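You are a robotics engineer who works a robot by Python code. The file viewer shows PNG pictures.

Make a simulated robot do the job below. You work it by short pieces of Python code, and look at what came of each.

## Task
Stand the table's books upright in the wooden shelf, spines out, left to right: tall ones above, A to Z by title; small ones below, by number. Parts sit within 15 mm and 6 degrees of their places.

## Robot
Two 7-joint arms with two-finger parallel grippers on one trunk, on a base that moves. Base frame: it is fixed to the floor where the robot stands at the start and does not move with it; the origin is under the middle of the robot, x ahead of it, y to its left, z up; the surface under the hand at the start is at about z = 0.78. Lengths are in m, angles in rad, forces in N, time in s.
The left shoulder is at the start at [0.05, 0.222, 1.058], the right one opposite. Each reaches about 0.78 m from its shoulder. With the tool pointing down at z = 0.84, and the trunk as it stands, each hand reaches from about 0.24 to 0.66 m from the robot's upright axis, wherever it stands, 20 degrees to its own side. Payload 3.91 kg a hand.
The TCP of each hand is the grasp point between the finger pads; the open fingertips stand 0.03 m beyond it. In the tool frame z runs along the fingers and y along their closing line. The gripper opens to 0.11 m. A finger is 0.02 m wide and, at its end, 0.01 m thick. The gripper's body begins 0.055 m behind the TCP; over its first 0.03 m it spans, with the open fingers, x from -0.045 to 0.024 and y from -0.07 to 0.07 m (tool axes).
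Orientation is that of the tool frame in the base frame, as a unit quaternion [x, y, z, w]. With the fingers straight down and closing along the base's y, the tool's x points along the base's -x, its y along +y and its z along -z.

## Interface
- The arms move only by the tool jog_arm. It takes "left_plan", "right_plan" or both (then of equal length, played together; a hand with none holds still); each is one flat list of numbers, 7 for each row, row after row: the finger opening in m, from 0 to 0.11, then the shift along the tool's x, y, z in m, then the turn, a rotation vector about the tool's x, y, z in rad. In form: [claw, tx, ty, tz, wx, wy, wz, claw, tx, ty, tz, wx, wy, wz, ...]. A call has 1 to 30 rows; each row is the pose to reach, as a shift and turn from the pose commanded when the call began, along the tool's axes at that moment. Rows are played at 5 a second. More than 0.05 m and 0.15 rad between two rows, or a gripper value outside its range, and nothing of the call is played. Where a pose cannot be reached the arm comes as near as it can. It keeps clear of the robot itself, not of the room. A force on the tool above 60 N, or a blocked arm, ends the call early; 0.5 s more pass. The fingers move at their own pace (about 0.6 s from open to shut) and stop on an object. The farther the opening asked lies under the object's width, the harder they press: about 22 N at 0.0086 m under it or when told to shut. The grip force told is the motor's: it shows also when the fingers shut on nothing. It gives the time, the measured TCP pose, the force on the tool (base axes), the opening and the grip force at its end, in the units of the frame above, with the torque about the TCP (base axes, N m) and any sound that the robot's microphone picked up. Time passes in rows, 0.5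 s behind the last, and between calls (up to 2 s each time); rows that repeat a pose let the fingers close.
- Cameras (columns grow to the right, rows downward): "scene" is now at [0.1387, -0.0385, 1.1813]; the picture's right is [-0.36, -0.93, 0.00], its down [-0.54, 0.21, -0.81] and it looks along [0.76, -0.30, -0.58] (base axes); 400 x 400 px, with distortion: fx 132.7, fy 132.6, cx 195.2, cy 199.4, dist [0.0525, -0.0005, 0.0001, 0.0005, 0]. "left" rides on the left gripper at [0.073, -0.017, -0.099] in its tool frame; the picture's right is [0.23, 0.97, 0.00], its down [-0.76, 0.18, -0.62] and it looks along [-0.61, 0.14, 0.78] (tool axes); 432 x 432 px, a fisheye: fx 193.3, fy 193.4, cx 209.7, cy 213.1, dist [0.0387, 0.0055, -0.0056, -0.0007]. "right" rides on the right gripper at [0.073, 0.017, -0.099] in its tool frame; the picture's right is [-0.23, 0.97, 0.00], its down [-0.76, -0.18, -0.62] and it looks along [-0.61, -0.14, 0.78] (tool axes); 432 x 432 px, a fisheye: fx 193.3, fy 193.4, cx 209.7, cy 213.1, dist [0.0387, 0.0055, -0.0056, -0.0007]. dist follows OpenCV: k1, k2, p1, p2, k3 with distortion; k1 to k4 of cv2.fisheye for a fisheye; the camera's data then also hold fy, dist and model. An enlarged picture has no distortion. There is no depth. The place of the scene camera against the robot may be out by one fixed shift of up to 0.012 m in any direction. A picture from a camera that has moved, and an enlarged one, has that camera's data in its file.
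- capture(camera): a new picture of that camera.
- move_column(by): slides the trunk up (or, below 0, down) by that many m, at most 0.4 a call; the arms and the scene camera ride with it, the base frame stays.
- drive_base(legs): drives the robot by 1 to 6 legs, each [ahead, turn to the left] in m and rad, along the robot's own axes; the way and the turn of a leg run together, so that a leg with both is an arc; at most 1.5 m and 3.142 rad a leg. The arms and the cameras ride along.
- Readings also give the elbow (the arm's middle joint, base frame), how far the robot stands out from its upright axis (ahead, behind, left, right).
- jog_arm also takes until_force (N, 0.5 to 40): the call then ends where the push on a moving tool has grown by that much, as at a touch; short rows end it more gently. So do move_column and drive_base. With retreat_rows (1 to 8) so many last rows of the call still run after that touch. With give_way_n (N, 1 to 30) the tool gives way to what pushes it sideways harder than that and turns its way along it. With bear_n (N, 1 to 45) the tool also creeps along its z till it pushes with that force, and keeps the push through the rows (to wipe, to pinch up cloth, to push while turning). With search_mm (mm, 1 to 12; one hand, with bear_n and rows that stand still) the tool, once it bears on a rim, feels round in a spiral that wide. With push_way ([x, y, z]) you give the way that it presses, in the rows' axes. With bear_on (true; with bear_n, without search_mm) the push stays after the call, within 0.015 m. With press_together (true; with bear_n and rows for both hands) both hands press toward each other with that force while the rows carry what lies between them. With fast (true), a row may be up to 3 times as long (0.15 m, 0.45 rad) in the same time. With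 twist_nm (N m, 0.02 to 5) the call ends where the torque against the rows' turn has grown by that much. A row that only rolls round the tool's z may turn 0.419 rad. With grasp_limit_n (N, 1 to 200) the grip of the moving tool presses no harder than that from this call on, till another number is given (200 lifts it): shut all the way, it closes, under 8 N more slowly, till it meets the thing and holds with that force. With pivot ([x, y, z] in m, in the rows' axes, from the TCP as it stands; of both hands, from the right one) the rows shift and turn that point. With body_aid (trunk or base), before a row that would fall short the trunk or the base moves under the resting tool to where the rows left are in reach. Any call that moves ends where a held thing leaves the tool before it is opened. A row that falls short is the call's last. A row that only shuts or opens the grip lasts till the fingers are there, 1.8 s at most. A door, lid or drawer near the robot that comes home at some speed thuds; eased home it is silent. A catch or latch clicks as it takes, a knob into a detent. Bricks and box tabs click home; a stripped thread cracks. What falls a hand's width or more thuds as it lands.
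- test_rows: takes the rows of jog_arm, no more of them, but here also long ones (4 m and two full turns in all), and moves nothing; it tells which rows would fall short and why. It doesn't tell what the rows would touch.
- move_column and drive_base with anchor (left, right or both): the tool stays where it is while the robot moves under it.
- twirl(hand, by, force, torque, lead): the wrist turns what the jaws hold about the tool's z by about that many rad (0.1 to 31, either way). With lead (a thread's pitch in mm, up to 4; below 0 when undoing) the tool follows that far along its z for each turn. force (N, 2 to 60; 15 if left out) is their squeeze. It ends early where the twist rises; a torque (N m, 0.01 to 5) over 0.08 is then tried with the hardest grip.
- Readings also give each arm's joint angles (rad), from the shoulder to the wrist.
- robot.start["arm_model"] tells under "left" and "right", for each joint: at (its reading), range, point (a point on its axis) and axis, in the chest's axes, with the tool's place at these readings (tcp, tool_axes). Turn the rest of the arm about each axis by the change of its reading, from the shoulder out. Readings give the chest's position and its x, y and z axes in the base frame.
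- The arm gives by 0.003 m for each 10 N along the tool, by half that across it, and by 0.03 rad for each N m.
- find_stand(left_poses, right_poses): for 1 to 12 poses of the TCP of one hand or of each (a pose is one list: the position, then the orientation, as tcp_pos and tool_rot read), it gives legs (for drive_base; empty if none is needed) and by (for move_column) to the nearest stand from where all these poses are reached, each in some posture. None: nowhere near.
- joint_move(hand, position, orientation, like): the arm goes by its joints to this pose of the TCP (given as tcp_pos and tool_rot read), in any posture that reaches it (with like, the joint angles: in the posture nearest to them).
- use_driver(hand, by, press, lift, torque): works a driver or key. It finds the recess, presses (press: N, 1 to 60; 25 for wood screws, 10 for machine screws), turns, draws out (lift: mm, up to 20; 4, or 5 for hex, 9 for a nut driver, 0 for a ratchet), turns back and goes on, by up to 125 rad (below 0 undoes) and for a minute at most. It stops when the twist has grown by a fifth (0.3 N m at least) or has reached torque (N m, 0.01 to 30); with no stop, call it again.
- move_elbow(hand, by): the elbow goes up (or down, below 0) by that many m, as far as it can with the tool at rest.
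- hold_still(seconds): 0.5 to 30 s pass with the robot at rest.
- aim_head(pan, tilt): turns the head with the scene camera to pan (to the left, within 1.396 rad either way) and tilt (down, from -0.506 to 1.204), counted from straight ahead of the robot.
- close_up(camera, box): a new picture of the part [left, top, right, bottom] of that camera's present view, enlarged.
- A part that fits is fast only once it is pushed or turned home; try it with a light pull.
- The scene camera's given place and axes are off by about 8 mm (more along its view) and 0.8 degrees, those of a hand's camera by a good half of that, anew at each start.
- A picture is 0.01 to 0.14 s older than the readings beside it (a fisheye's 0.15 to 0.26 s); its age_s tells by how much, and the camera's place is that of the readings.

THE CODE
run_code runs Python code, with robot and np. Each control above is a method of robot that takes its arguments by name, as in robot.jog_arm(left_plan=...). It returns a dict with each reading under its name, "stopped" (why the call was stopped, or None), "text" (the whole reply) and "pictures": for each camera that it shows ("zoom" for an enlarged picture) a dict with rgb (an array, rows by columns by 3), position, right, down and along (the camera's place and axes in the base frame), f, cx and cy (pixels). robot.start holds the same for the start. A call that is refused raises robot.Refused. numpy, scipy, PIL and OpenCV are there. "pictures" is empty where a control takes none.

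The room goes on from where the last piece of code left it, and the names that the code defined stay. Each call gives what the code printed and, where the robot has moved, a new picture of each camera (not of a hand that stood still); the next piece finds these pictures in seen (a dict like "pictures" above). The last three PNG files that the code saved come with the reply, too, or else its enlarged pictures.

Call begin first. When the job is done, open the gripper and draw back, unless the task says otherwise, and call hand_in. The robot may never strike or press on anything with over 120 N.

Request:
begin()

```text
The code runs in /workdir/runs/start0.
time_s: 0.0
left_tcp_pos: [0.4869, 0.1617, 1.1075]
left_tool_rot: [-0.001, 1.0, -0.001, -0.001]
left_force: [0.5, -0.3, -0.2]
left_ft_torque: [0.01, 0.01, 0.05]
left_gripper_width: 0.1097
left_grasp_force: 0.1
left_joint angles: [2.005, 0.475, -1.456, 1.22, -1.293, 1.99, -2.313]
left_elbow: [0.2969, 0.3416, 1.1769]
right_tcp_pos: [0.4421, -0.144, 1.0873]
right_tool_rot: [0.001, 1.0, 0.002, 0.001]
right_force: [0.2, -0.1, 0.2]
right_ft_torque: [0.03, 0.0, -0.03]
right_gripper_width: 0.11
right_grasp_force: 0.0
right_joint angles: [1.901, 0.541, -1.307, 1.497, -1.295, 2.011, -2.084]
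right_elbow: [0.2985, -0.3602, 1.1485]
trunk travel left (down, up): [-0.3, 0.182]
robot x, y, heading: [-0.004, -0.0004, 0.002]
stands out: [0.536, 0.293, 0.407, 0.428]
chest position: [-0.0004, 0.0002, 1.0585]
chest axes: [[1.0, 0.0, 0.0], [0.0, 1.0, 0.0], [0.0, 0.0, 1.0]]
head pan, tilt: [-0.372, 0.621]
at 0 s; pictures: scene, right, left
```

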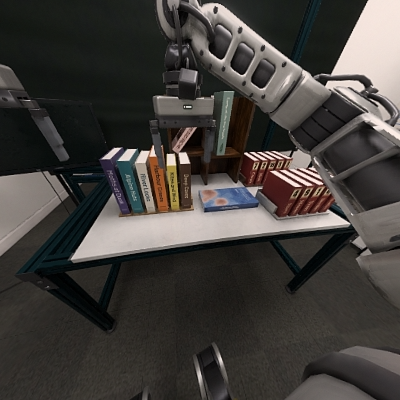

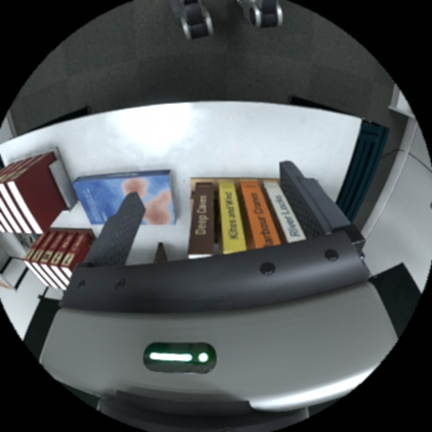

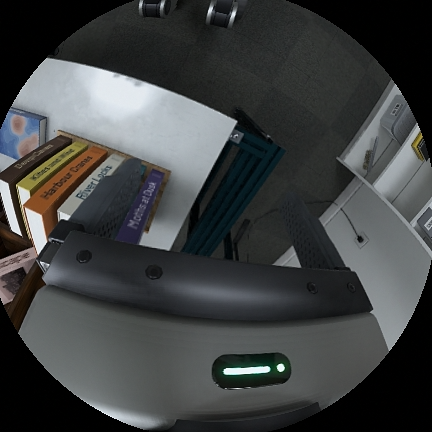

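```python
import json, time
s=robot.start
for k,v in s.items():
    if k=='pictures':
        for c,p in v.items():
            print(c,{a:(b if a!='rgb' else b.shape) for a,b in p.items()})
    elif k!='text': print(k,v)
r=robot.close_up(camera='scene',box=[90,80,220,230])
r=robot.close_up(camera='scene',box=[150,70,280,220])
r=robot.close_up(camera='scene',box=[220,120,350,240])
print({a:(b if a!='rgb' else b.shape) for a,b in r['pictures']['zoom'].items()})
print(r['text'])
```

```text
stopped None
time_s 0.0
left_tcp_pos [0.4869, 0.1617, 1.1075]
left_tool_rot [-0.001, 1.0, -0.001, -0.001]
left_force [0.5, -0.3, -0.2]
left_ft_torque [0.01, 0.01, 0.05]
left_gripper_width 0.1097
left_grasp_force 0.1
left_joint angles [2.005, 0.475, -1.456, 1.22, -1.293, 1.99, -2.313]
left_elbow [0.2969, 0.3416, 1.1769]
right_tcp_pos [0.4421, -0.144, 1.0873]
right_tool_rot [0.001, 1.0, 0.002, 0.001]
right_force [0.2, -0.1, 0.2]
right_ft_torque [0.03, 0.0, -0.03]
right_gripper_width 0.11
right_grasp_force 0.0
right_joint angles [1.901, 0.541, -1.307, 1.497, -1.295, 2.011, -2.084]
right_elbow [0.2985, -0.3602, 1.1485]
trunk travel left (down, up) [-0.3, 0.182]
robot x, y, heading [-0.004, -0.0004, 0.002]
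stands out [0.536, 0.293, 0.407, 0.428]
chest position [-0.0004, 0.0002, 1.0585]
chest axes [[1.0, 0.0, 0.0], [0.0, 1.0, 0.0], [0.0, 0.0, 1.0]]
head pan, tilt [-0.372, 0.621]
scene {'position': array([ 0.1387, -0.0385,  1.1813]), 'right': array([-0.364 , -0.9314,  0.    ]), 'down': array([-0.5426,  0.212 , -0.8128]), 'along': array([ 0.757 , -0.2958, -0.5826]), 'f': 132.7, 'cx': 195.2, 'cy': 199.4, 'fy': 132.6, 'dist': array([ 0.0525, -0.0005,  0.0001,  0.0005,  0.    ]), 'model': 'radial', 'age_s': 0.038, 'rgb': (400, 400, 3)}
right {'position': array([ 0.3696, -0.1268,  1.1852]), 'right': array([0.2274, 0.9739, 0.002 ]), 'down': array([ 0.7606, -0.1789,  0.6242]), 'along': array([ 0.6082, -0.1404, -0.7813]), 'f': 193.3, 'cx': 209.7, 'cy': 213.1, 'fy': 193.4, 'dist': array([ 0.0387,  0.0055, -0.0056, -0.0007]), 'model': 'fisheye', 'age_s': 0.246, 'rgb': (432, 432, 3)}
left {'position': array([0.4156, 0.144 , 1.2061]), 'right': array([-0.2284,  0.9736,  0.0013]), 'down': array([0.7618, 0.1779, 0.623 ]), 'along': array([ 0.6063,  0.1433, -0.7822]), 'f': 193.3, 'cx': 209.7, 'cy': 213.1, 'fy': 193.4, 'dist': array([ 0.0387,  0.0055, -0.0056, -0.0007]), 'model': 'fisheye', 'age_s': 0.207, 'rgb': (432, 432, 3)}
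arm_model {'left': {'at': [2.00591, 0.47456, -1.45543, 1.21999, -1.29242, 1.98933, -2.31239], 'range': [[-1.15192, 2.96706], [-0.40143, 2.56563], [-2.56563, 2.56563], [0.03491, 2.51327], [-2.86234, 2.86234], [-2.00713, 2.00713], [-3.00197, 3.00197]], 'point': [[0.05, 0.1578, 0.0], [0.05, 0.2222, 0.0], [0.122, 0.263, 0.0335], [0.2973, 0.3405, 0.1175], [0.3669, 0.2932, 0.16], [0.488, 0.1614, 0.2396], [0.488, 0.1614, 0.1846]], 'axis': [[0.0, -1.0, 0.0], [-0.4216, 0.0, 0.9068], [-0.8066, -0.4569, -0.375], [0.4665, -0.1024, -0.8786], [-0.6181, 0.6728, -0.4066], [0.7366, 0.6763, -0.0005], [0.0003, 0.0005, 1.0]], 'slides': [False, False, False, False, False, False, False], 'tcp': [0.4879, 0.1613, 0.0496], 'tool_axes': [[-1.0, -0.0013, 0.0003], [-0.0013, 1.0, -0.0005], [-0.0003, -0.0005, -1.0]]}, 'right': {'at': [1.90084, 0.54105, -1.30778, 1.49749, -1.29434, 2.00992, -2.08305], 'range': [[-1.15192, 2.96706], [-0.40143, 2.56563], [-2.56563, 2.56563], [0.03491, 2.51327], [-2.86234, 2.86234], [-2.00713, 2.00713], [-3.00197, 3.00197]], 'point': [[0.05, -0.1578, 0.0], [0.05, -0.2222, 0.0], [0.1224, -0.2682, 0.0248], [0.299, -0.359, 0.0908], [0.3556, -0.2978, 0.1351], [0.4427, -0.1436, 0.2186], [0.4427, -0.1435, 0.1636]], 'axis': [[0.0, -1.0, 0.0], [0.3241, 0.0, -0.946], [0.8109, -0.515, 0.2779], [-0.4397, -0.2229, 0.87], [0.4446, 0.7877, 0.4265], [-0.8708, 0.4916, -0.0003], [0.001, 0.0011, -1.0]], 'slides': [False, False, False, False, False, False, False], 'tcp': [0.4429, -0.1434, 0.0286], 'tool_axes': [[-1.0, 0.0017, -0.001], [0.0017, 1.0, 0.0011], [0.001, 0.0011, -1.0]]}}
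{'position': array([ 0.1387, -0.0385,  1.1813]), 'right': array([-0.364 , -0.9314,  0.    ]), 'down': array([-0.5426,  0.212 , -0.8128]), 'along': array([ 0.757 , -0.2958, -0.5826]), 'f': 438.3, 'cx': -80.3, 'cy': 262.0, 'age_s': 0.038, 'rgb': (400, 400, 3)}
3.30 times; it has an f, cx and cy of its own
at 0 s; pictures: 002_zoom.png, 003_zoom.png, 004_zoom.png
```

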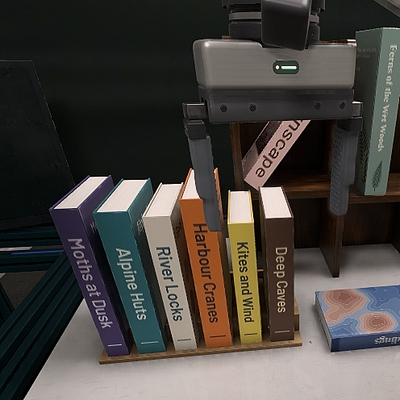

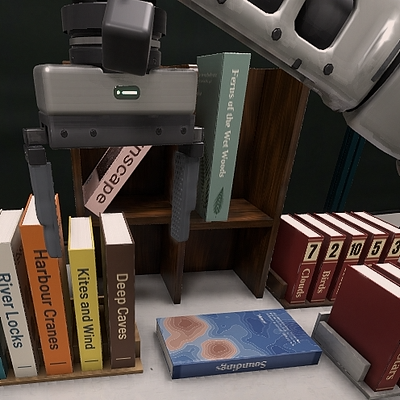

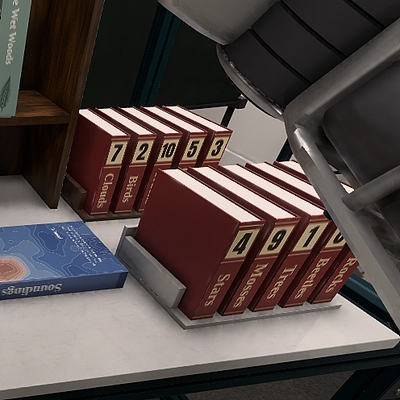

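```python
lib = r'''
import numpy as np, cv2, time
from scipy.spatial.transform import Rotation as Rot, Slerp
from PIL import Image
np.set_printoptions(precision=4, suppress=True, linewidth=160)
ST={}
def upd(r):
    for k,v in r.items():
        if k not in ('pictures','text'): ST[k]=v
    return r
def pose(h):
    return np.array(ST[h+'_tcp_pos'],float), Rot.from_quat(ST[h+'_tool_rot']).as_matrix()
def ray(p,u,v):
    f=p['f']; fy=p.get('fy',f)
    m=p.get('model',None)
    if m=='fisheye':
        x=(u-p['cx'])/f; y=(v-p['cy'])/fy
        td=np.hypot(x,y); k=p['dist']; t=td
        for i in range(20):
            g=t*(1+k[0]*t**2+k[1]*t**4+k[2]*t**6+k[3]*t**8)-td
            dg=1+3*k[0]*t**2+5*k[1]*t**4+7*k[2]*t**6+9*k[3]*t**8
            t-=g/dg
        s=np.sin(t)/td if td>1e-9 else 1
        d=np.array([x*s,y*s,np.cos(t)])
    elif m=='radial':
        K=np.array([[f,0,p['cx']],[0,fy,p['cy']],[0,0,1.]])
        q=cv2.undistortPointsIter(np.array([[[u,v]]],float),K,np.array(p['dist'],float),None,None,(3,100,1e-9))[0,0]
        d=np.array([q[0],q[1],1.])
    else:
        d=np.array([(u-p['cx'])/f,(v-p['cy'])/fy,1.])
    w=d[0]*np.array(p['right'])+d[1]*np.array(p['down'])+d[2]*np.array(p['along'])
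    return np.array(p['position'],float), w/np.linalg.norm(w)
def proj(p,X):
    X=np.atleast_2d(np.array(X,float))-np.array(p['position'])
    c=np.stack([X@np.array(p['right']),X@np.array(p['down']),X@np.array(p['along'])],1)
    f=p['f']; fy=p.get('fy',f); m=p.get('model',None)
    if m=='fisheye':
        r=np.hypot(c[:,0],c[:,1]); t=np.arctan2(r,c[:,2]); k=p['dist']
        td=t*(1+k[0]*t**2+k[1]*t**4+k[2]*t**6+k[3]*t**8)
        s=td/np.maximum(r,1e-12); x=c[:,0]*s; y=c[:,1]*s
    elif m=='radial':
        x=c[:,0]/c[:,2]; y=c[:,1]/c[:,2]; k=p['dist']; r2=x*x+y*y
        g=1+k[0]*r2+k[1]*r2**2+k[4]*r2**3
        x,y=x*g+2*k[2]*x*y+k[3]*(r2+2*x*x), y*g+k[2]*(r2+2*y*y)+2*k[3]*x*y
    else:
        x=c[:,0]/c[:,2]; y=c[:,1]/c[:,2]
    return np.stack([p['cx']+f*x,p['cy']+fy*y],1)
def hit(p,u,v,axis,val):
    o,d=ray(p,u,v); t=(val-o[axis])/d[axis]; return o+t*d
def hitplane(p,u,v,P0,n):
    o,d=ray(p,u,v); t=np.dot(np.array(P0)-o,n)/np.dot(d,n); return o+t*d
def tri(*obs):
    A=np.zeros((3,3)); b=np.zeros(3); rs=[]
    for p,u,v in obs:
        o,d=ray(p,u,v); M=np.eye(3)-np.outer(d,d); A+=M; b+=M@o; rs.append((o,M))
    X=np.linalg.solve(A,b)
    return X,[round(float(np.linalg.norm(M@(X-o))),4) for o,M in rs]
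def save(img,name,scale=1,gamma=1.0):
    if isinstance(img,dict): img=img['rgb']
    img=np.asarray(img)
    if gamma!=1.0: img=(255*(img/255.)**gamma).astype(np.uint8)
    if scale!=1: img=cv2.resize(img,None,fx=scale,fy=scale,interpolation=cv2.INTER_CUBIC)
    Image.fromarray(img).save(name)
'''
open('/workdir/lib.py','w').write(lib)
exec(lib)
upd(robot.start)
print(pose('right'))
P0=dict(robot.start['pictures'])
# rough table edge
for uv in [(70,262),(200,243),(350,226)]:
    print(hit(P0['scene'],*uv,2,0.78))
for uv in [(119,217),(193,210),(204,212),(258,207),(275,221),(328,214),(206,185),(237,183)]:
    print(uv,hit(P0['scene'],*uv,2,0.78))
help(robot)
```

```text
(array([ 0.4421, -0.144 ,  1.0873]), array([[-1.   ,  0.002,  0.002],
       [ 0.002,  1.   ,  0.004],
       [-0.002,  0.004, -1.   ]]))
[0.4946 0.2307 0.78  ]
[ 0.4067 -0.1615  0.78  ]
[ 0.2786 -0.7343  0.78  ]
(119, 217) [0.6584 0.1118 0.78  ]
(193, 210) [ 0.5847 -0.2017  0.78  ]
(204, 212) [ 0.5531 -0.2437  0.78  ]
(258, 207) [ 0.4937 -0.4976  0.78  ]
(275, 221) [ 0.3955 -0.4953  0.78  ]
(328, 214) [ 0.3508 -0.7366  0.78  ]
(206, 185) [ 0.7769 -0.3587  0.78  ]
(237, 183) [ 0.7288 -0.5485  0.78  ]
Help on Robot in module __main__ object:

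class Robot(builtins.object)
 |  Methods defined here:
 |
 |  __getattr__(self, name)
 |
 |  __init__(self)
 |      Initialize self.  See help(type(self)) for accurate signature.
 |
 |  ----------------------------------------------------------------------
 |  Data descriptors defined here:
 |
 |  __dict__
 |      dictionary for instance variables
 |
 |  __weakref__
 |      list of weak references to the object
 |
 |  ----------------------------------------------------------------------
 |  Data and other attributes defined here:
 |
 |  Refused = <class '__main__.Refused'>
at 0 s; pictures: none, as the robot has not moved
```

```python
lib2 = r'''
GRIP={'left':0.11,'right':0.11}
def brief(r,h=None):
    hs=[h] if h else ['left','right']
    s='t=%.1f stopped=%s'%(r.get('time_s',0),r.get('stopped'))
    for k in hs:
        if k+'_tcp_pos' in r:
            s+='\n  %s p=%s q=%s F=%s T=%s w=%.4f gf=%.1f'%(k,r[k+'_tcp_pos'],r[k+'_tool_rot'],r[k+'_force'],r[k+'_ft_torque'],r[k+'_gripper_width'],r[k+'_grasp_force'])
    known=('time_s','left_','right_','trunk travel','robot x','stands out','chest ','head pan','at ')
    ex=[l for l in r['text'].split('\n') if not l.startswith(known)]
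    if ex: s+='\n  >> '+' | '.join(ex)
    print(s)
def mkrows(h,wps,step=0.04,astep=0.12,base=None):
    p0,R0=base if base is not None else pose(h)
    rows=[]; pp,Rp=p0,R0; g=GRIP[h]
    for w in wps:
        p=np.array(w[0],float) if w[0] is not None else pp
        R=w[1] if len(w)>1 and w[1] is not None else Rp
        if len(w)>2 and w[2] is not None: g=w[2]
        st=w[3] if len(w)>3 and w[3] is not None else step
        rv=Rot.from_matrix(Rp.T@R).as_rotvec()
        n=max(1,int(np.ceil(np.linalg.norm(p-pp)/st-1e-6)),int(np.ceil(np.linalg.norm(rv)/astep-1e-6)))
        for i in range(1,n+1):
            a=i/n; pi=pp+a*(p-pp); Ri=Rp@Rot.from_rotvec(a*rv).as_matrix()
            rows.append([g]+list(R0.T@(pi-p0))+list(Rot.from_matrix(R0.T@Ri).as_rotvec()))
        pp,Rp=p,R
    return rows
def flat(rows): return [float(x) for r in rows for x in r]
def test(h,wps,step=0.04,astep=0.12):
    rows=mkrows(h,wps,step,astep)
    if len(rows)>30:
        idx=np.unique(np.round(np.linspace(0,len(rows)-1,30)).astype(int)); rows=[rows[i] for i in idx]
    r=robot.test_rows(**{h+'_plan':flat(rows)})
    return r['text']
PIC={}
def jog(h,rows,quiet=False,**kw):
    r=robot.jog_arm(**{h+'_plan':flat(rows)},**kw); upd(r); GRIP[h]=rows[-1][0]
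    PIC.update(r['pictures'])
    if not quiet or r['stopped']: brief(r,h)
    return r
def go(h,wps,step=0.04,astep=0.12,hold=0,quiet=False,**kw):
    rows=mkrows(h,wps,step,astep)
    rows+= [rows[-1]]*hold
    if len(rows)>30: raise Exception('too many rows %d'%len(rows))
    return jog(h,rows,quiet,**kw)
def grip(h,w,n=2,**kw):
    return jog(h,[[w,0,0,0,0,0,0]]*n,**kw)
def Rz(a): return Rot.from_euler('z',a).as_matrix()
def Ry(a): return Rot.from_euler('y',a).as_matrix()
def Rx(a): return Rot.from_euler('x',a).as_matrix()
RD=np.diag([-1.,1,-1])
def quat(R): return [float(x) for x in Rot.from_matrix(R).as_quat()]
def cap(c):
    r=robot.capture(camera=c); return r['pictures'][c]
def zoom(c,box):
    r=robot.close_up(camera=c,box=[float(b) for b in box]); return r['pictures']['zoom']
'''
open('/workdir/lib2.py','w').write(lib2)
exec(lib2)
print(test('right',[([0.25,-0.40,1.09],RD@Rz(0.5)),([0.12,-0.48,0.90],RD@Rz(0.9))]))
print(test('right',[([0.25,-0.40,1.09],RD),([0.15,-0.45,0.90],RD)]))
print(test('left',[([0.3,0.40,1.1],RD),([0.2,0.45,0.90],RD)]))
```

```text
right hand would fall short: row 8, 9, 10, 11, 12, 13, 14, 15, 16 (row 8: joint 1, 6 at its end (1 is at the shoulder); short by 0.024 m and 0.035 rad; another posture of the arm reaches the last pose; with body_aid the robot looks for a place from which the rows are in reach)
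right hand would fall short: row 8, 9, 10, 11, 12, 13, 14, 15 (row 8: joint 1, 6 at its end (1 is at the shoulder); short by 0.024 m and 0.0 rad; another posture of the arm reaches the last pose; with body_aid the robot looks for a place from which the rows are in reach)
left hand would fall short: row 8, 9, 10, 11, 12, 13, 14 (row 8: joint 1, 6 at its end (1 is at the shoulder); short by 0.018 m and 0.0 rad; another posture of the arm reaches the last pose; with body_aid the robot looks for a place from which the rows are in reach)
at 0 s; pictures: scene
```

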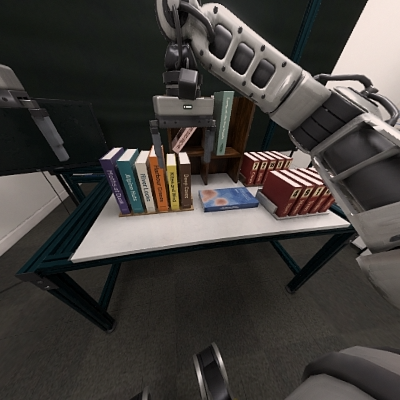

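```python
lib3 = r'''
from scipy.optimize import least_squares
AM=robot.start['arm_model']
def chest():
    return np.array(ST['chest position'],float), np.array(ST['chest axes'],float).T
def fk(h,q,ch=None,full=False):
    m=AM[h]; R=np.eye(3); t=np.zeros(3); pts=[]
    for i in range(7):
        a=np.array(m['axis'][i]); a=a/np.linalg.norm(a); P=np.array(m['point'][i])
        pts.append(R@P+t)
        Ri=Rot.from_rotvec(a*(q[i]-m['at'][i])).as_matrix()
        t=t+R@(P-Ri@P); R=R@Ri
    p=R@np.array(m['tcp'])+t; Rt=R@np.array(m['tool_axes']).T
    c,C=ch if ch is not None else chest()
    if full: return c+C@p, C@Rt, [c+C@x for x in pts]
    return c+C@p, C@Rt
def ik(h,p,R,q0,ch=None,w=0.003,margin=0.03):
    rg=np.array(AM[h]['range']); lo=rg[:,0]+margin; hi=rg[:,1]-margin
    q0=np.clip(q0,lo+1e-4,hi-1e-4)
    def f(q):
        a,B=fk(h,q,ch)
        return np.r_[(a-p),0.3*Rot.from_matrix(B.T@R).as_rotvec(),w*(q-q0)]
    s=least_squares(f,q0,bounds=(lo,hi),max_nfev=60)
    e=f(s.x); return s.x,float(np.linalg.norm(e[:3])),float(np.linalg.norm(e[3:6])/0.3)
def Rf(yaw,pitch=0.0,roll=0.0):
    """tool z forward (heading yaw), pitched down by pitch, camera (tool x) on top, roll about tool z"""
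    B=np.array([[0,0,1.],[0,-1,0],[1,0,0]])
    return Rz(yaw)@Ry(pitch)@B@Rz(roll)
'''
open('/workdir/lib3.py','w').write(lib3)
exec(lib3)
print(fk('right',ST['right_joint angles']))
print(Rf(0), np.linalg.det(Rf(0)))
rng=np.random.default_rng(0)
for h,p in [('right',[0.45,-0.3,1.05]),('left',[0.45,0.3,1.05])]:
  for k in range(8):
    q0=np.array([0.3,0.3,0,1.5,0,0,0])+rng.normal(0,0.7,7)
    q,e1,e2=ik(h,np.array(p),Rf(-0.22,0.2),q0)
    print(h,q.round(2),round(e1,4),round(e2,3),fk(h,q,full=True)[2][3])
```

```text
(array([ 0.4425, -0.1434,  1.0874]), array([[-1.    ,  0.0012,  0.0014],
       [ 0.0012,  1.    ,  0.0007],
       [-0.0014,  0.0007, -1.    ]]))
[[ 0.  0.  1.]
 [ 0. -1.  0.]
 [ 1.  0.  0.]] 1.0
right [ 0.61 -0.37  0.35  2.48 -0.2  -1.55  2.67] 0.0033 0.002 [ 0.2254 -0.1204  0.8401]
right [ 1.1   1.32 -0.93  2.48  0.33 -1.4  -1.82] 0.0033 0.002 [ 0.1339 -0.5066  1.0294]
right [ 0.61 -0.37  0.27  2.48  2.83  1.57 -0.42] 0.0089 0.044 [ 0.2255 -0.119   0.8408]
right [ 0.7   1.17 -0.47  2.48  0.29 -1.46 -2.01] 0.0033 0.002 [ 0.1436 -0.4924  0.9749]
right [ 0.89  1.27 -0.69  2.48  0.31 -1.43 -1.89] 0.0033 0.002 [ 0.1374 -0.5023  1.0068]
right [ 0.61 -0.37  0.35  2.48 -0.2  -1.56  2.67] 0.0033 0.002 [ 0.2255 -0.1204  0.8401]
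right [ 0.61 -0.37  0.27  2.48  2.83  1.57 -0.42] 0.0089 0.044 [ 0.2257 -0.119   0.8409]
right [ 1.32  1.35 -1.16  2.48  0.33 -1.38 -1.76] 0.0033 0.002 [ 0.1313 -0.5086  1.0458]
left [-0.03  2.5  -0.32  2.4  -0.66 -0.65 -0.21] 0.0001 0.0 [0.075  0.4063 1.2919]
left [-0.17  1.33  0.41  2.4   0.75 -0.75 -2.35] 0.0001 0.0 [0.0571 0.5134 0.9935]
left [ 0.9  -0.37  0.81  2.4   0.26 -1.97  2.31] 0.0001 0.0 [0.2789 0.1278 0.8929]
left [ 0.29  0.65  0.32  2.4  -2.32  1.29  0.18] 0.0001 0.001 [0.1346 0.4074 0.8405]
left [ 0.22  0.8   0.3   2.4  -2.3   1.17  0.3 ] 0.0001 0.0 [0.1133 0.4407 0.8655]
left [ 0.89  1.69 -0.8   2.4   0.52 -0.55 -1.92] 0.0001 0.0 [0.0418 0.5196 1.0828]
left [ 0.89 -0.37  0.8   2.4   0.26 -1.97  2.31] 0.0001 0.0 [0.2787 0.1278 0.8926]
left [ 0.9  -0.37  0.8   2.4   0.26 -1.97  2.31] 0.0002 0.0 [0.2788 0.1278 0.8928]
at 0 s; pictures: none, as the robot has not moved
```

```python
for tgt in [([0.36,-0.55,1.09],Rz(-0.9)@RD),([0.2,-0.62,1.09],Rz(-1.3)@RD),([0.2,-0.62,1.09],Rz(-0.6)@RD),([0.15,-0.65,1.0],Rz(-1.2)@RD)]:
    print(tgt[0],test('right',[([0.40,-0.40,1.09],Rz(-0.4)@RD),tgt]))
```

```text
[0.36, -0.55, 1.09] every row is in reach
[0.2, -0.62, 1.09] right hand would fall short: row 10, 11, 12, 13, 14, 15 (row 10: joint 1, 6 at its end (1 is at the shoulder); short by 0.02 m and 0.052 rad; another posture of the arm reaches the last pose; with body_aid the robot looks for a place from which the rows are in reach)
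[0.2, -0.62, 1.09] right hand would fall short: row 10, 11, 12, 13, 14, 15 (row 10: joint 1, 6 at its end (1 is at the shoulder); short by 0.02 m and 0.017 rad; another posture of the arm reaches the last pose; with body_aid the robot looks for a place from which the rows are in reach)
[0.15, -0.65, 1.0] right hand would fall short: row 10, 11, 12, 13, 14, 15, 16, 17 (row 10: joint 1, 6 at its end (1 is at the shoulder); short by 0.012 m and 0.035 rad; another posture of the arm reaches the last pose; with body_aid the robot looks for a place from which the rows are in reach)
at 0 s; pictures: scene
```

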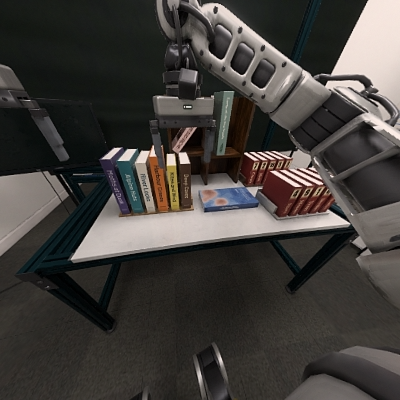

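```python
r=go('right',[([0.40,-0.40,1.09],Rz(-0.4)@RD),([0.36,-0.55,1.09],Rz(-0.9)@RD)])
z1=zoom('scene',[150,80,260,190]); z2=zoom('scene',[155,90,220,155]); z3=zoom('scene',[230,130,340,240])
```

```text
t=2.9 stopped=None
  right p=[0.3624, -0.5485, 1.0918] q=[0.436, 0.9, 0.0, 0.002] F=[-0.7, -0.4, 0.5] T=[0.0, 0.01, 0.01] w=0.1100 gf=0.0
  >> right joints allow a turn about the tool's z of: [5.236, -0.524]
at 3 s; pictures: scene, right, 015_zoom.png, 016_zoom.png, 017_zoom.png
```

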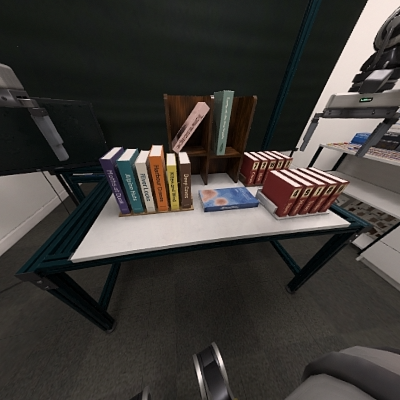

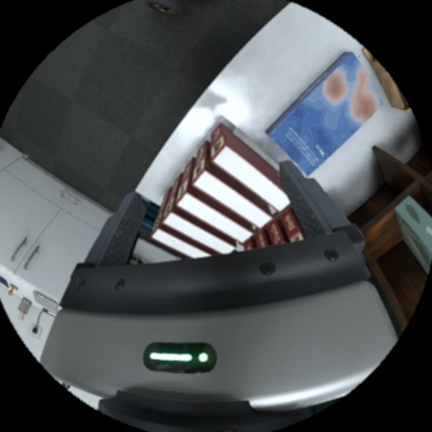

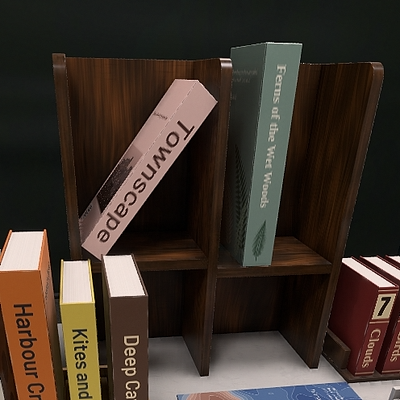

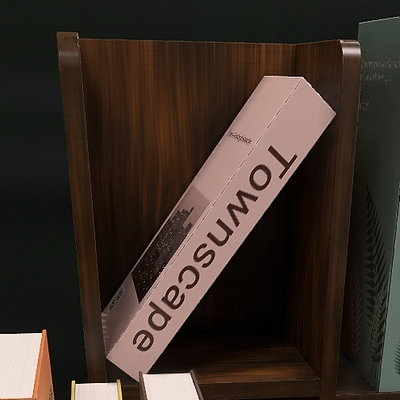

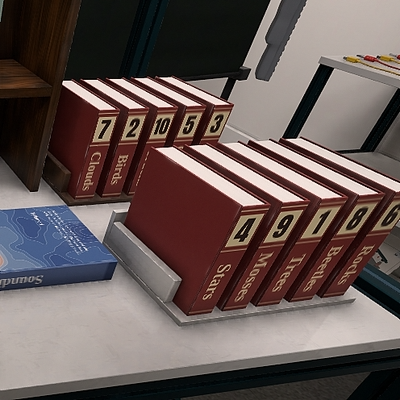

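```python
def mosaic(c,box,sub=66.667,name=None):
    """sharp, undistorted large view built from enlarged tiles; returns a pinhole picture dict"""
    l,t,r_,b=box
    nx=int(np.ceil((r_-l)/(sub*0.85))); ny=int(np.ceil((b-t)/(sub*0.85)))
    xs=np.linspace(l,r_-sub,nx) if nx>1 else [(l+r_-sub)/2]
    ys=np.linspace(t,b-sub,ny) if ny>1 else [(t+b-sub)/2]
    return [zoom(c,[x,y,x+sub,y+sub]) for y in ys for x in xs]
def warp(tiles,look,f,size,up=(0,0,1)):
    o=np.array(tiles[0]['position']); a=np.array(look,float)-o; a/=np.linalg.norm(a)
    rt=np.cross(a,up); rt/=np.linalg.norm(rt); dn=np.cross(a,rt)
    return warp2(tiles,rt,dn,a,f,size,(size[0]-1)/2,(size[1]-1)/2)
def warp2(tiles,rt,dn,a,f,size,cx,cy):
    o=np.array(tiles[0]['position']); W,H=size
    u,v=np.meshgrid(np.arange(W),np.arange(H))
    D=((u-cx)/f)[...,None]*rt+((v-cy)/f)[...,None]*dn+a
    out=np.zeros((H,W,3),np.float32); ws=np.zeros((H,W),np.float32)
    for t in tiles:
        uv=proj(t,o+D.reshape(-1,3)).reshape(H,W,2).astype(np.float32)
        h,w=t['rgb'].shape[:2]
        wt=np.minimum(np.minimum(uv[...,0],w-1-uv[...,0]),np.minimum(uv[...,1],h-1-uv[...,1]))
        wt=np.where((wt>0)&(D@np.array(t['along'])>0.05),wt,0).astype(np.float32)**2*(t['f']/400)**4
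        im=cv2.remap(t['rgb'],uv[...,0],uv[...,1],cv2.INTER_CUBIC).astype(np.float32)
        out+=im*wt[...,None]; ws+=wt
    out=(out/np.maximum(ws,1e-9)[...,None]).clip(0,255).astype(np.uint8)
    return dict(rgb=out,position=o,right=np.array(rt),down=np.array(dn),along=np.array(a),f=f,cx=cx,cy=cy)
t0=time.time()
tl=mosaic('scene',[90,85,360,230])
print(len(tl),time.time()-t0)
print({a:(b if a!='rgb' else b.shape) for a,b in tl[0].items()})
A1=warp(tl,[0.66,-0.05,0.88],1400,(1100,900)); save(A1,'a1.png',gamma=0.7)
A2=warp(tl,[0.76,-0.36,0.97],1400,(1100,1100)); save(A2,'a2.png',gamma=0.6)
A3=warp(tl,[0.5,-0.62,0.84],1400,(1100,900)); save(A3,'a3.png',gamma=0.7)
```

```text
15 8.981534242630005
{'position': array([ 0.1386, -0.0384,  1.1804]), 'right': array([-0.3639, -0.9314,  0.0001]), 'down': array([-0.5426,  0.2119, -0.8128]), 'along': array([ 0.757 , -0.2959, -0.5825]), 'f': 822.9, 'cx': 629.8, 'cy': 684.5, 'age_s': 0.051, 'rgb': (400, 400, 3)}
at 3 s; pictures: a1.png, a2.png, a3.png
```

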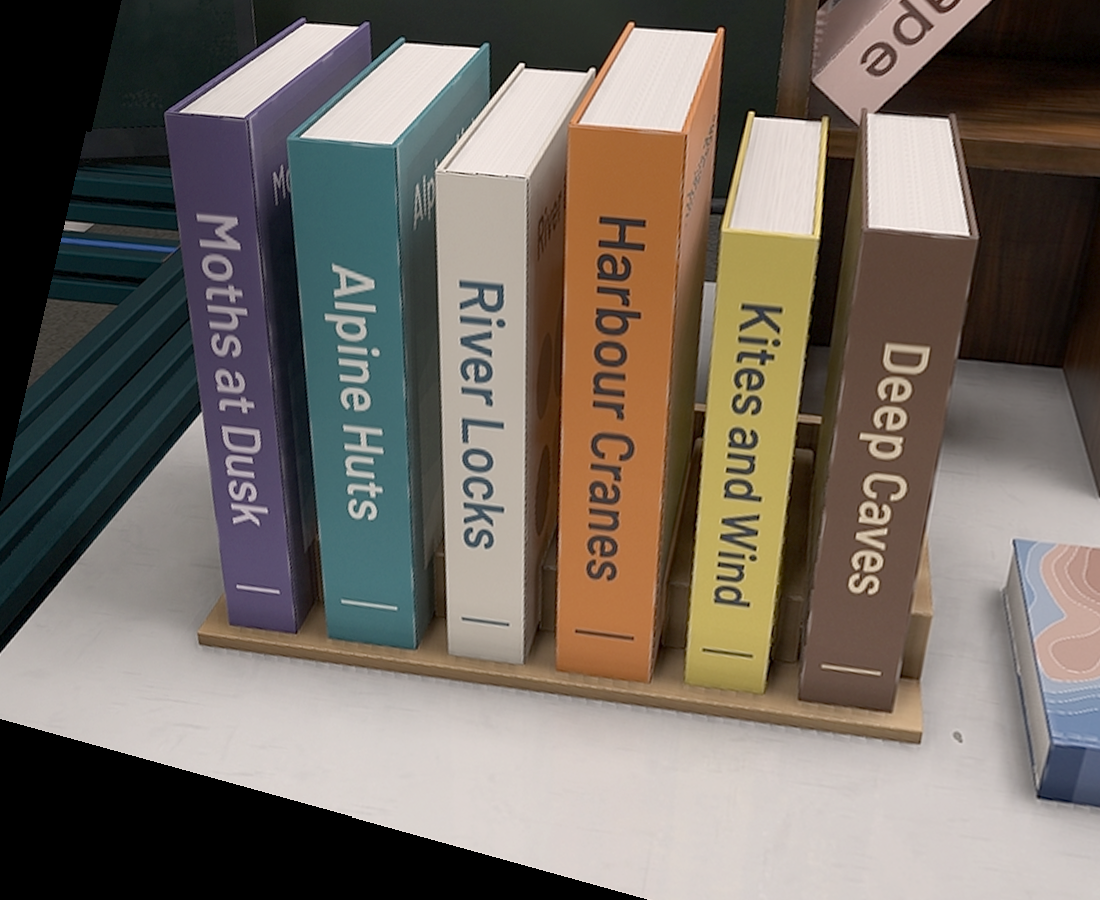

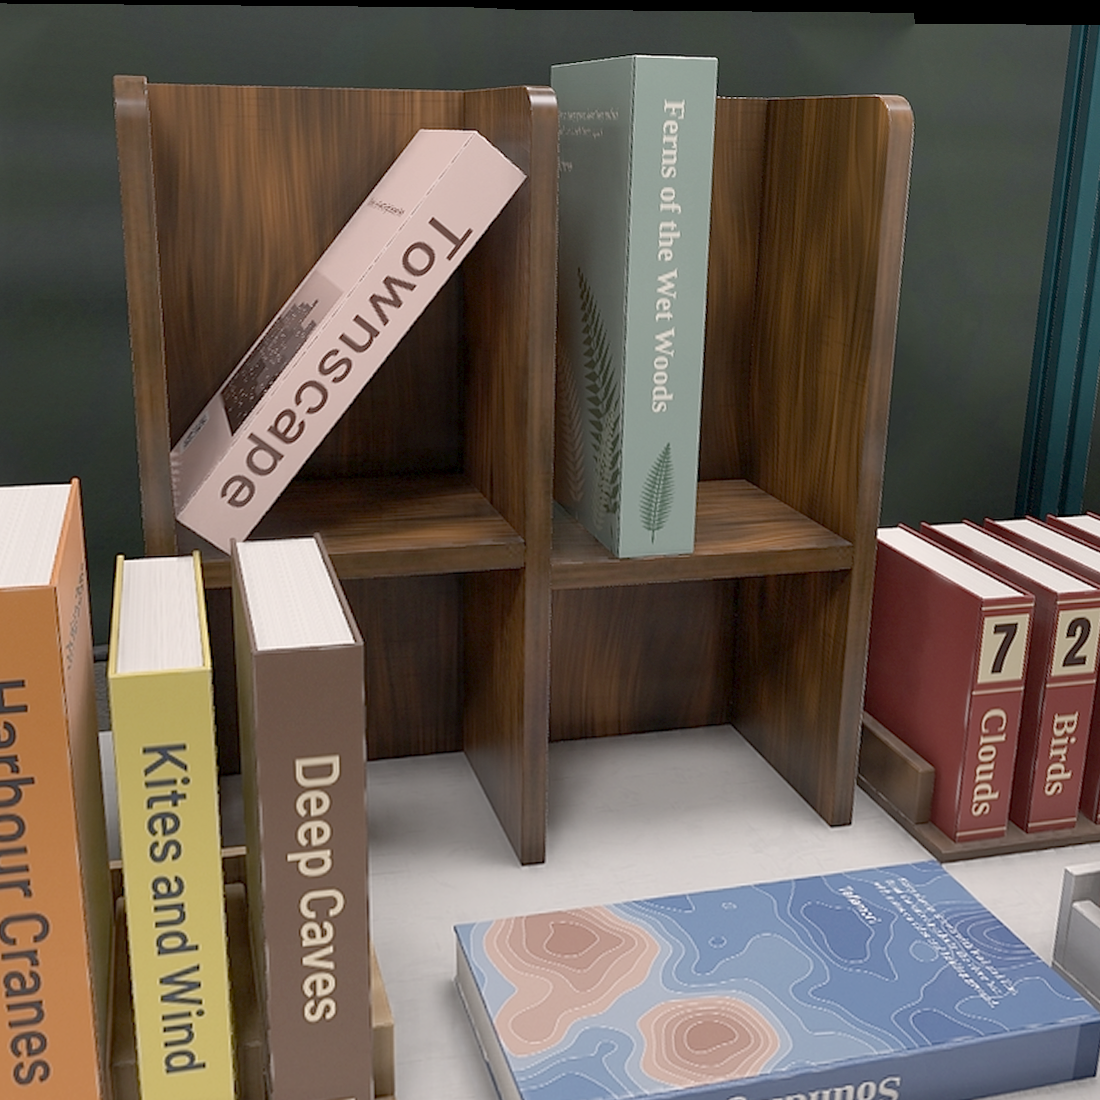

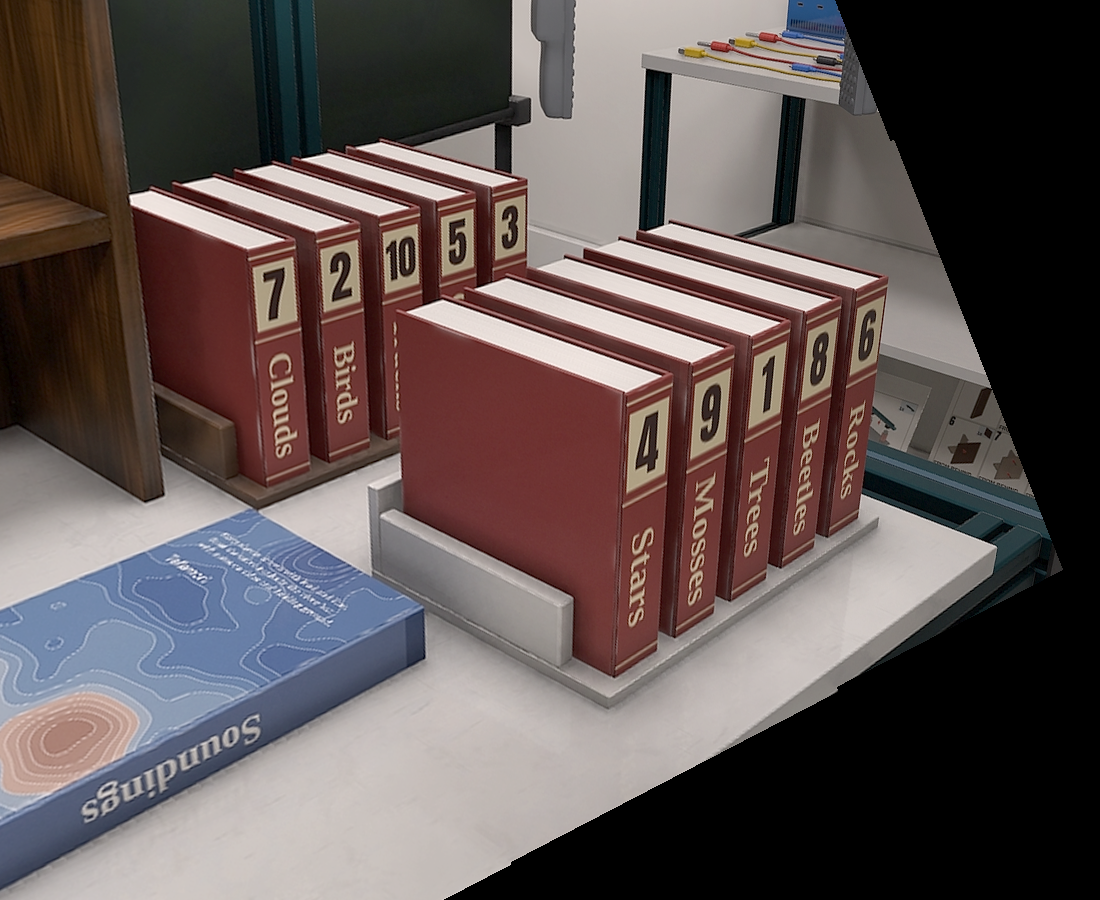

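```python
import inspect
open('/workdir/lib4.py','w').write('')
zt=0.78
a=hit(A2,522,865,2,zt); b=hit(A2,545,863,2,zt); c=hit(A2,831,827,2,zt); d=hit(A2,852,825,2,zt)
e=hit(A2,463,752,2,zt); f_=hit(A2,549,742,2,zt); g=hit(A2,731,724,2,zt)
print(a,b,c,d,e,f_,g)
yaw=np.arctan2((d-a)[1],(d-a)[0])+np.pi/2; print('yaw',yaw, np.arctan2((e-a)[1],(e-a)[0]),np.arctan2((g-c)[1],(g-c)[0]))
YAW=yaw; Rt=Rz(YAW); O=np.r_[(a+b)[:2]/2,0]
def toT(X): return (np.array(X)-O)@Rt
def frT(X): return O+np.array(X)@Rt.T
for n,X in zip('abcdefg',[a,b,c,d,e,f_,g]): print(n,toT(X))
def onfront(p,u,v,x=0): return toT(hitplane(p,u,v,frT([x,0,0]),Rt[:,0]))
for n,uv in dict(leftin=(176,520),leftout=(143,520),board_top=(525,543),board_bot=(525,568),btR=(852,545),top=(540,88),fernsBL=(619,557),fernsBR=(693,553),fernsTL=(635,56),fernsTR=(717,58),tw1=(176,517),tw2=(228,556),tw3=(527,176),tw4=(478,131)).items():
    print(n,onfront(A2,*uv))
print('rack')
for uv in [(198,645),(921,743)]: print(toT(hit(A1,*uv,2,zt)))
for uv in [(228,626),(295,632),(329,639),(415,648),(449,655),(523,663),(556,669),(649,681),(686,684),(765,692),(799,698),(892,711)]: print(uv,toT(hit(A1,*uv,2,zt+0.008)))
print('small')
for uv in [(608,708),(878,527),(372,578),(255,507)]: print(toT(hit(A3,*uv,2,zt)))
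for uv in [(616,676),(657,650),(675,637),(713,612),(730,601),(765,580),(781,568),(813,549),(829,538),(858,520),(266,487),(308,472),(328,462),(369,449)]: print(uv,toT(hit(A3,*uv,2,zt+0.006)))
print('edge',[toT(hit(A3,*uv,2,zt)) for uv in [(996,546),(720,750),(880,497)]])
```

```text
[ 0.7759 -0.3507  0.78  ] [ 0.7719 -0.3633  0.78  ] [ 0.7314 -0.5349  0.78  ] [ 0.7276 -0.5477  0.78  ] [ 0.929  -0.3822  0.78  ] [ 0.9167 -0.4407  0.78  ] [ 0.8847 -0.568   0.78  ]
yaw -0.2404300061988729 -0.20286254076538499 -0.21264459248882034
a [0.0004 0.0066 0.78  ]
b [-0.0004 -0.0066  0.78  ]
c [ 0.0011 -0.183   0.78  ]
d [ 0.0004 -0.1963  0.78  ]
e [0.1566 0.0125 0.78  ]
f [ 0.1586 -0.0473  0.78  ]
g [ 0.1578 -0.1786  0.78  ]
leftin [-0.      0.1809  0.9947]
leftout [-0.      0.1966  0.9958]
board_top [-0.      0.004   0.9706]
board_bot [-0.      0.004   0.9567]
btR [-0.     -0.1842  0.9563]
top [-0.     -0.0046  1.1991]
fernsBL [-0.     -0.0479  0.9591]
fernsBR [-0.     -0.09    0.9583]
fernsTL [ 0.     -0.0522  1.2143]
fernsTR [-0.     -0.0946  1.2138]
tw1 [-0.      0.1808  0.9963]
tw2 [-0.      0.1571  0.9744]
tw3 [-0.      0.002   1.1581]
tw4 [-0.      0.0261  1.1793]
rack
[-0.2257  0.4278  0.78  ]
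[-0.2217  0.1028  0.78  ]
(228, 626) [-0.2189  0.4149  0.788 ]
(295, 632) [-0.2165  0.3831  0.788 ]
(329, 639) [-0.2181  0.3661  0.788 ]
(415, 648) [-0.2159  0.326   0.788 ]
(449, 655) [-0.2174  0.3096  0.788 ]
(523, 663) [-0.2158  0.276   0.788 ]
(556, 669) [-0.2167  0.2608  0.788 ]
(649, 681) [-0.216   0.2194  0.788 ]
(686, 684) [-0.2145  0.2034  0.788 ]
(765, 692) [-0.2125  0.1694  0.788 ]
(799, 698) [-0.2133  0.1548  0.788 ]
(892, 711) [-0.2133  0.1157  0.788 ]
small
[-0.3308 -0.2344  0.78  ]
[-0.3219 -0.4705  0.78  ]
[-0.1617 -0.2268  0.78  ]
[-0.0497 -0.2265  0.78  ]
(616, 676) [-0.3216 -0.2495  0.786 ]
(657, 650) [-0.3209 -0.2797  0.786 ]
(675, 637) [-0.3196 -0.2945  0.786 ]
(713, 612) [-0.3183 -0.3256  0.786 ]
(730, 601) [-0.3178 -0.34    0.786 ]
(765, 580) [-0.3178 -0.3695  0.786 ]
(781, 568) [-0.3162 -0.3855  0.786 ]
(813, 549) [-0.3163 -0.4144  0.786 ]
(829, 538) [-0.3153 -0.4308  0.786 ]
(858, 520) [-0.3148 -0.4597  0.786 ]
(266, 487) [-0.0429 -0.2396  0.786 ]
(308, 472) [-0.0444 -0.2691  0.786 ]
(328, 462) [-0.042 -0.286  0.786]
(369, 449) [-0.0453 -0.3154  0.786 ]
edge [array([-0.3808, -0.4996,  0.78  ]), array([-0.3872, -0.248 ,  0.78  ]), array([-0.302 , -0.5023,  0.78  ])]
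at 3 s; pictures: none, as the robot has not moved
```

```python
src=r'''
def mosaic(c,box,sub=66.667):
    l,t,r_,b=box
    nx=max(1,int(np.ceil((r_-l-sub)/(sub*0.9)))+1); ny=max(1,int(np.ceil((b-t-sub)/(sub*0.9)))+1)
    xs=np.linspace(l,r_-sub,nx) if nx>1 else [(l+r_-sub)/2]
    ys=np.linspace(t,b-sub,ny) if ny>1 else [(t+b-sub)/2]
    N=400 if c=='scene' else 432
    xs=np.clip(xs,0,N-sub-0.01); ys=np.clip(ys,0,N-sub-0.01)
    return [zoom(c,[x,y,x+sub,y+sub]) for y in ys for x in xs]
'''
exec(src)
r=upd(robot.aim_head(pan=0.5,tilt=0.5)); L=cap('scene')
tl2=mosaic('scene',[150,60,290,230])
r=upd(robot.aim_head(pan=-1.0,tilt=0.4)); Rr=cap('scene')
save(np.hstack([L['rgb'],Rr['rgb']]),'a1.png',2,0.7)
tl3=mosaic('scene',[140,70,270,220])
G1=warp(tl3,np.array(ST['right_tcp_pos'])+[0,0,0.06],1500,(1000,1000)); save(G1,'a2.png',gamma=0.7)
G2=warp(tl2,np.array(ST['left_tcp_pos'])+[0,0,0.03],1300,(1000,1000)); save(G2,'a3.png',gamma=0.7)
```

```text
at 6 s; pictures: scene, a1.png, a2.png, a3.png
```

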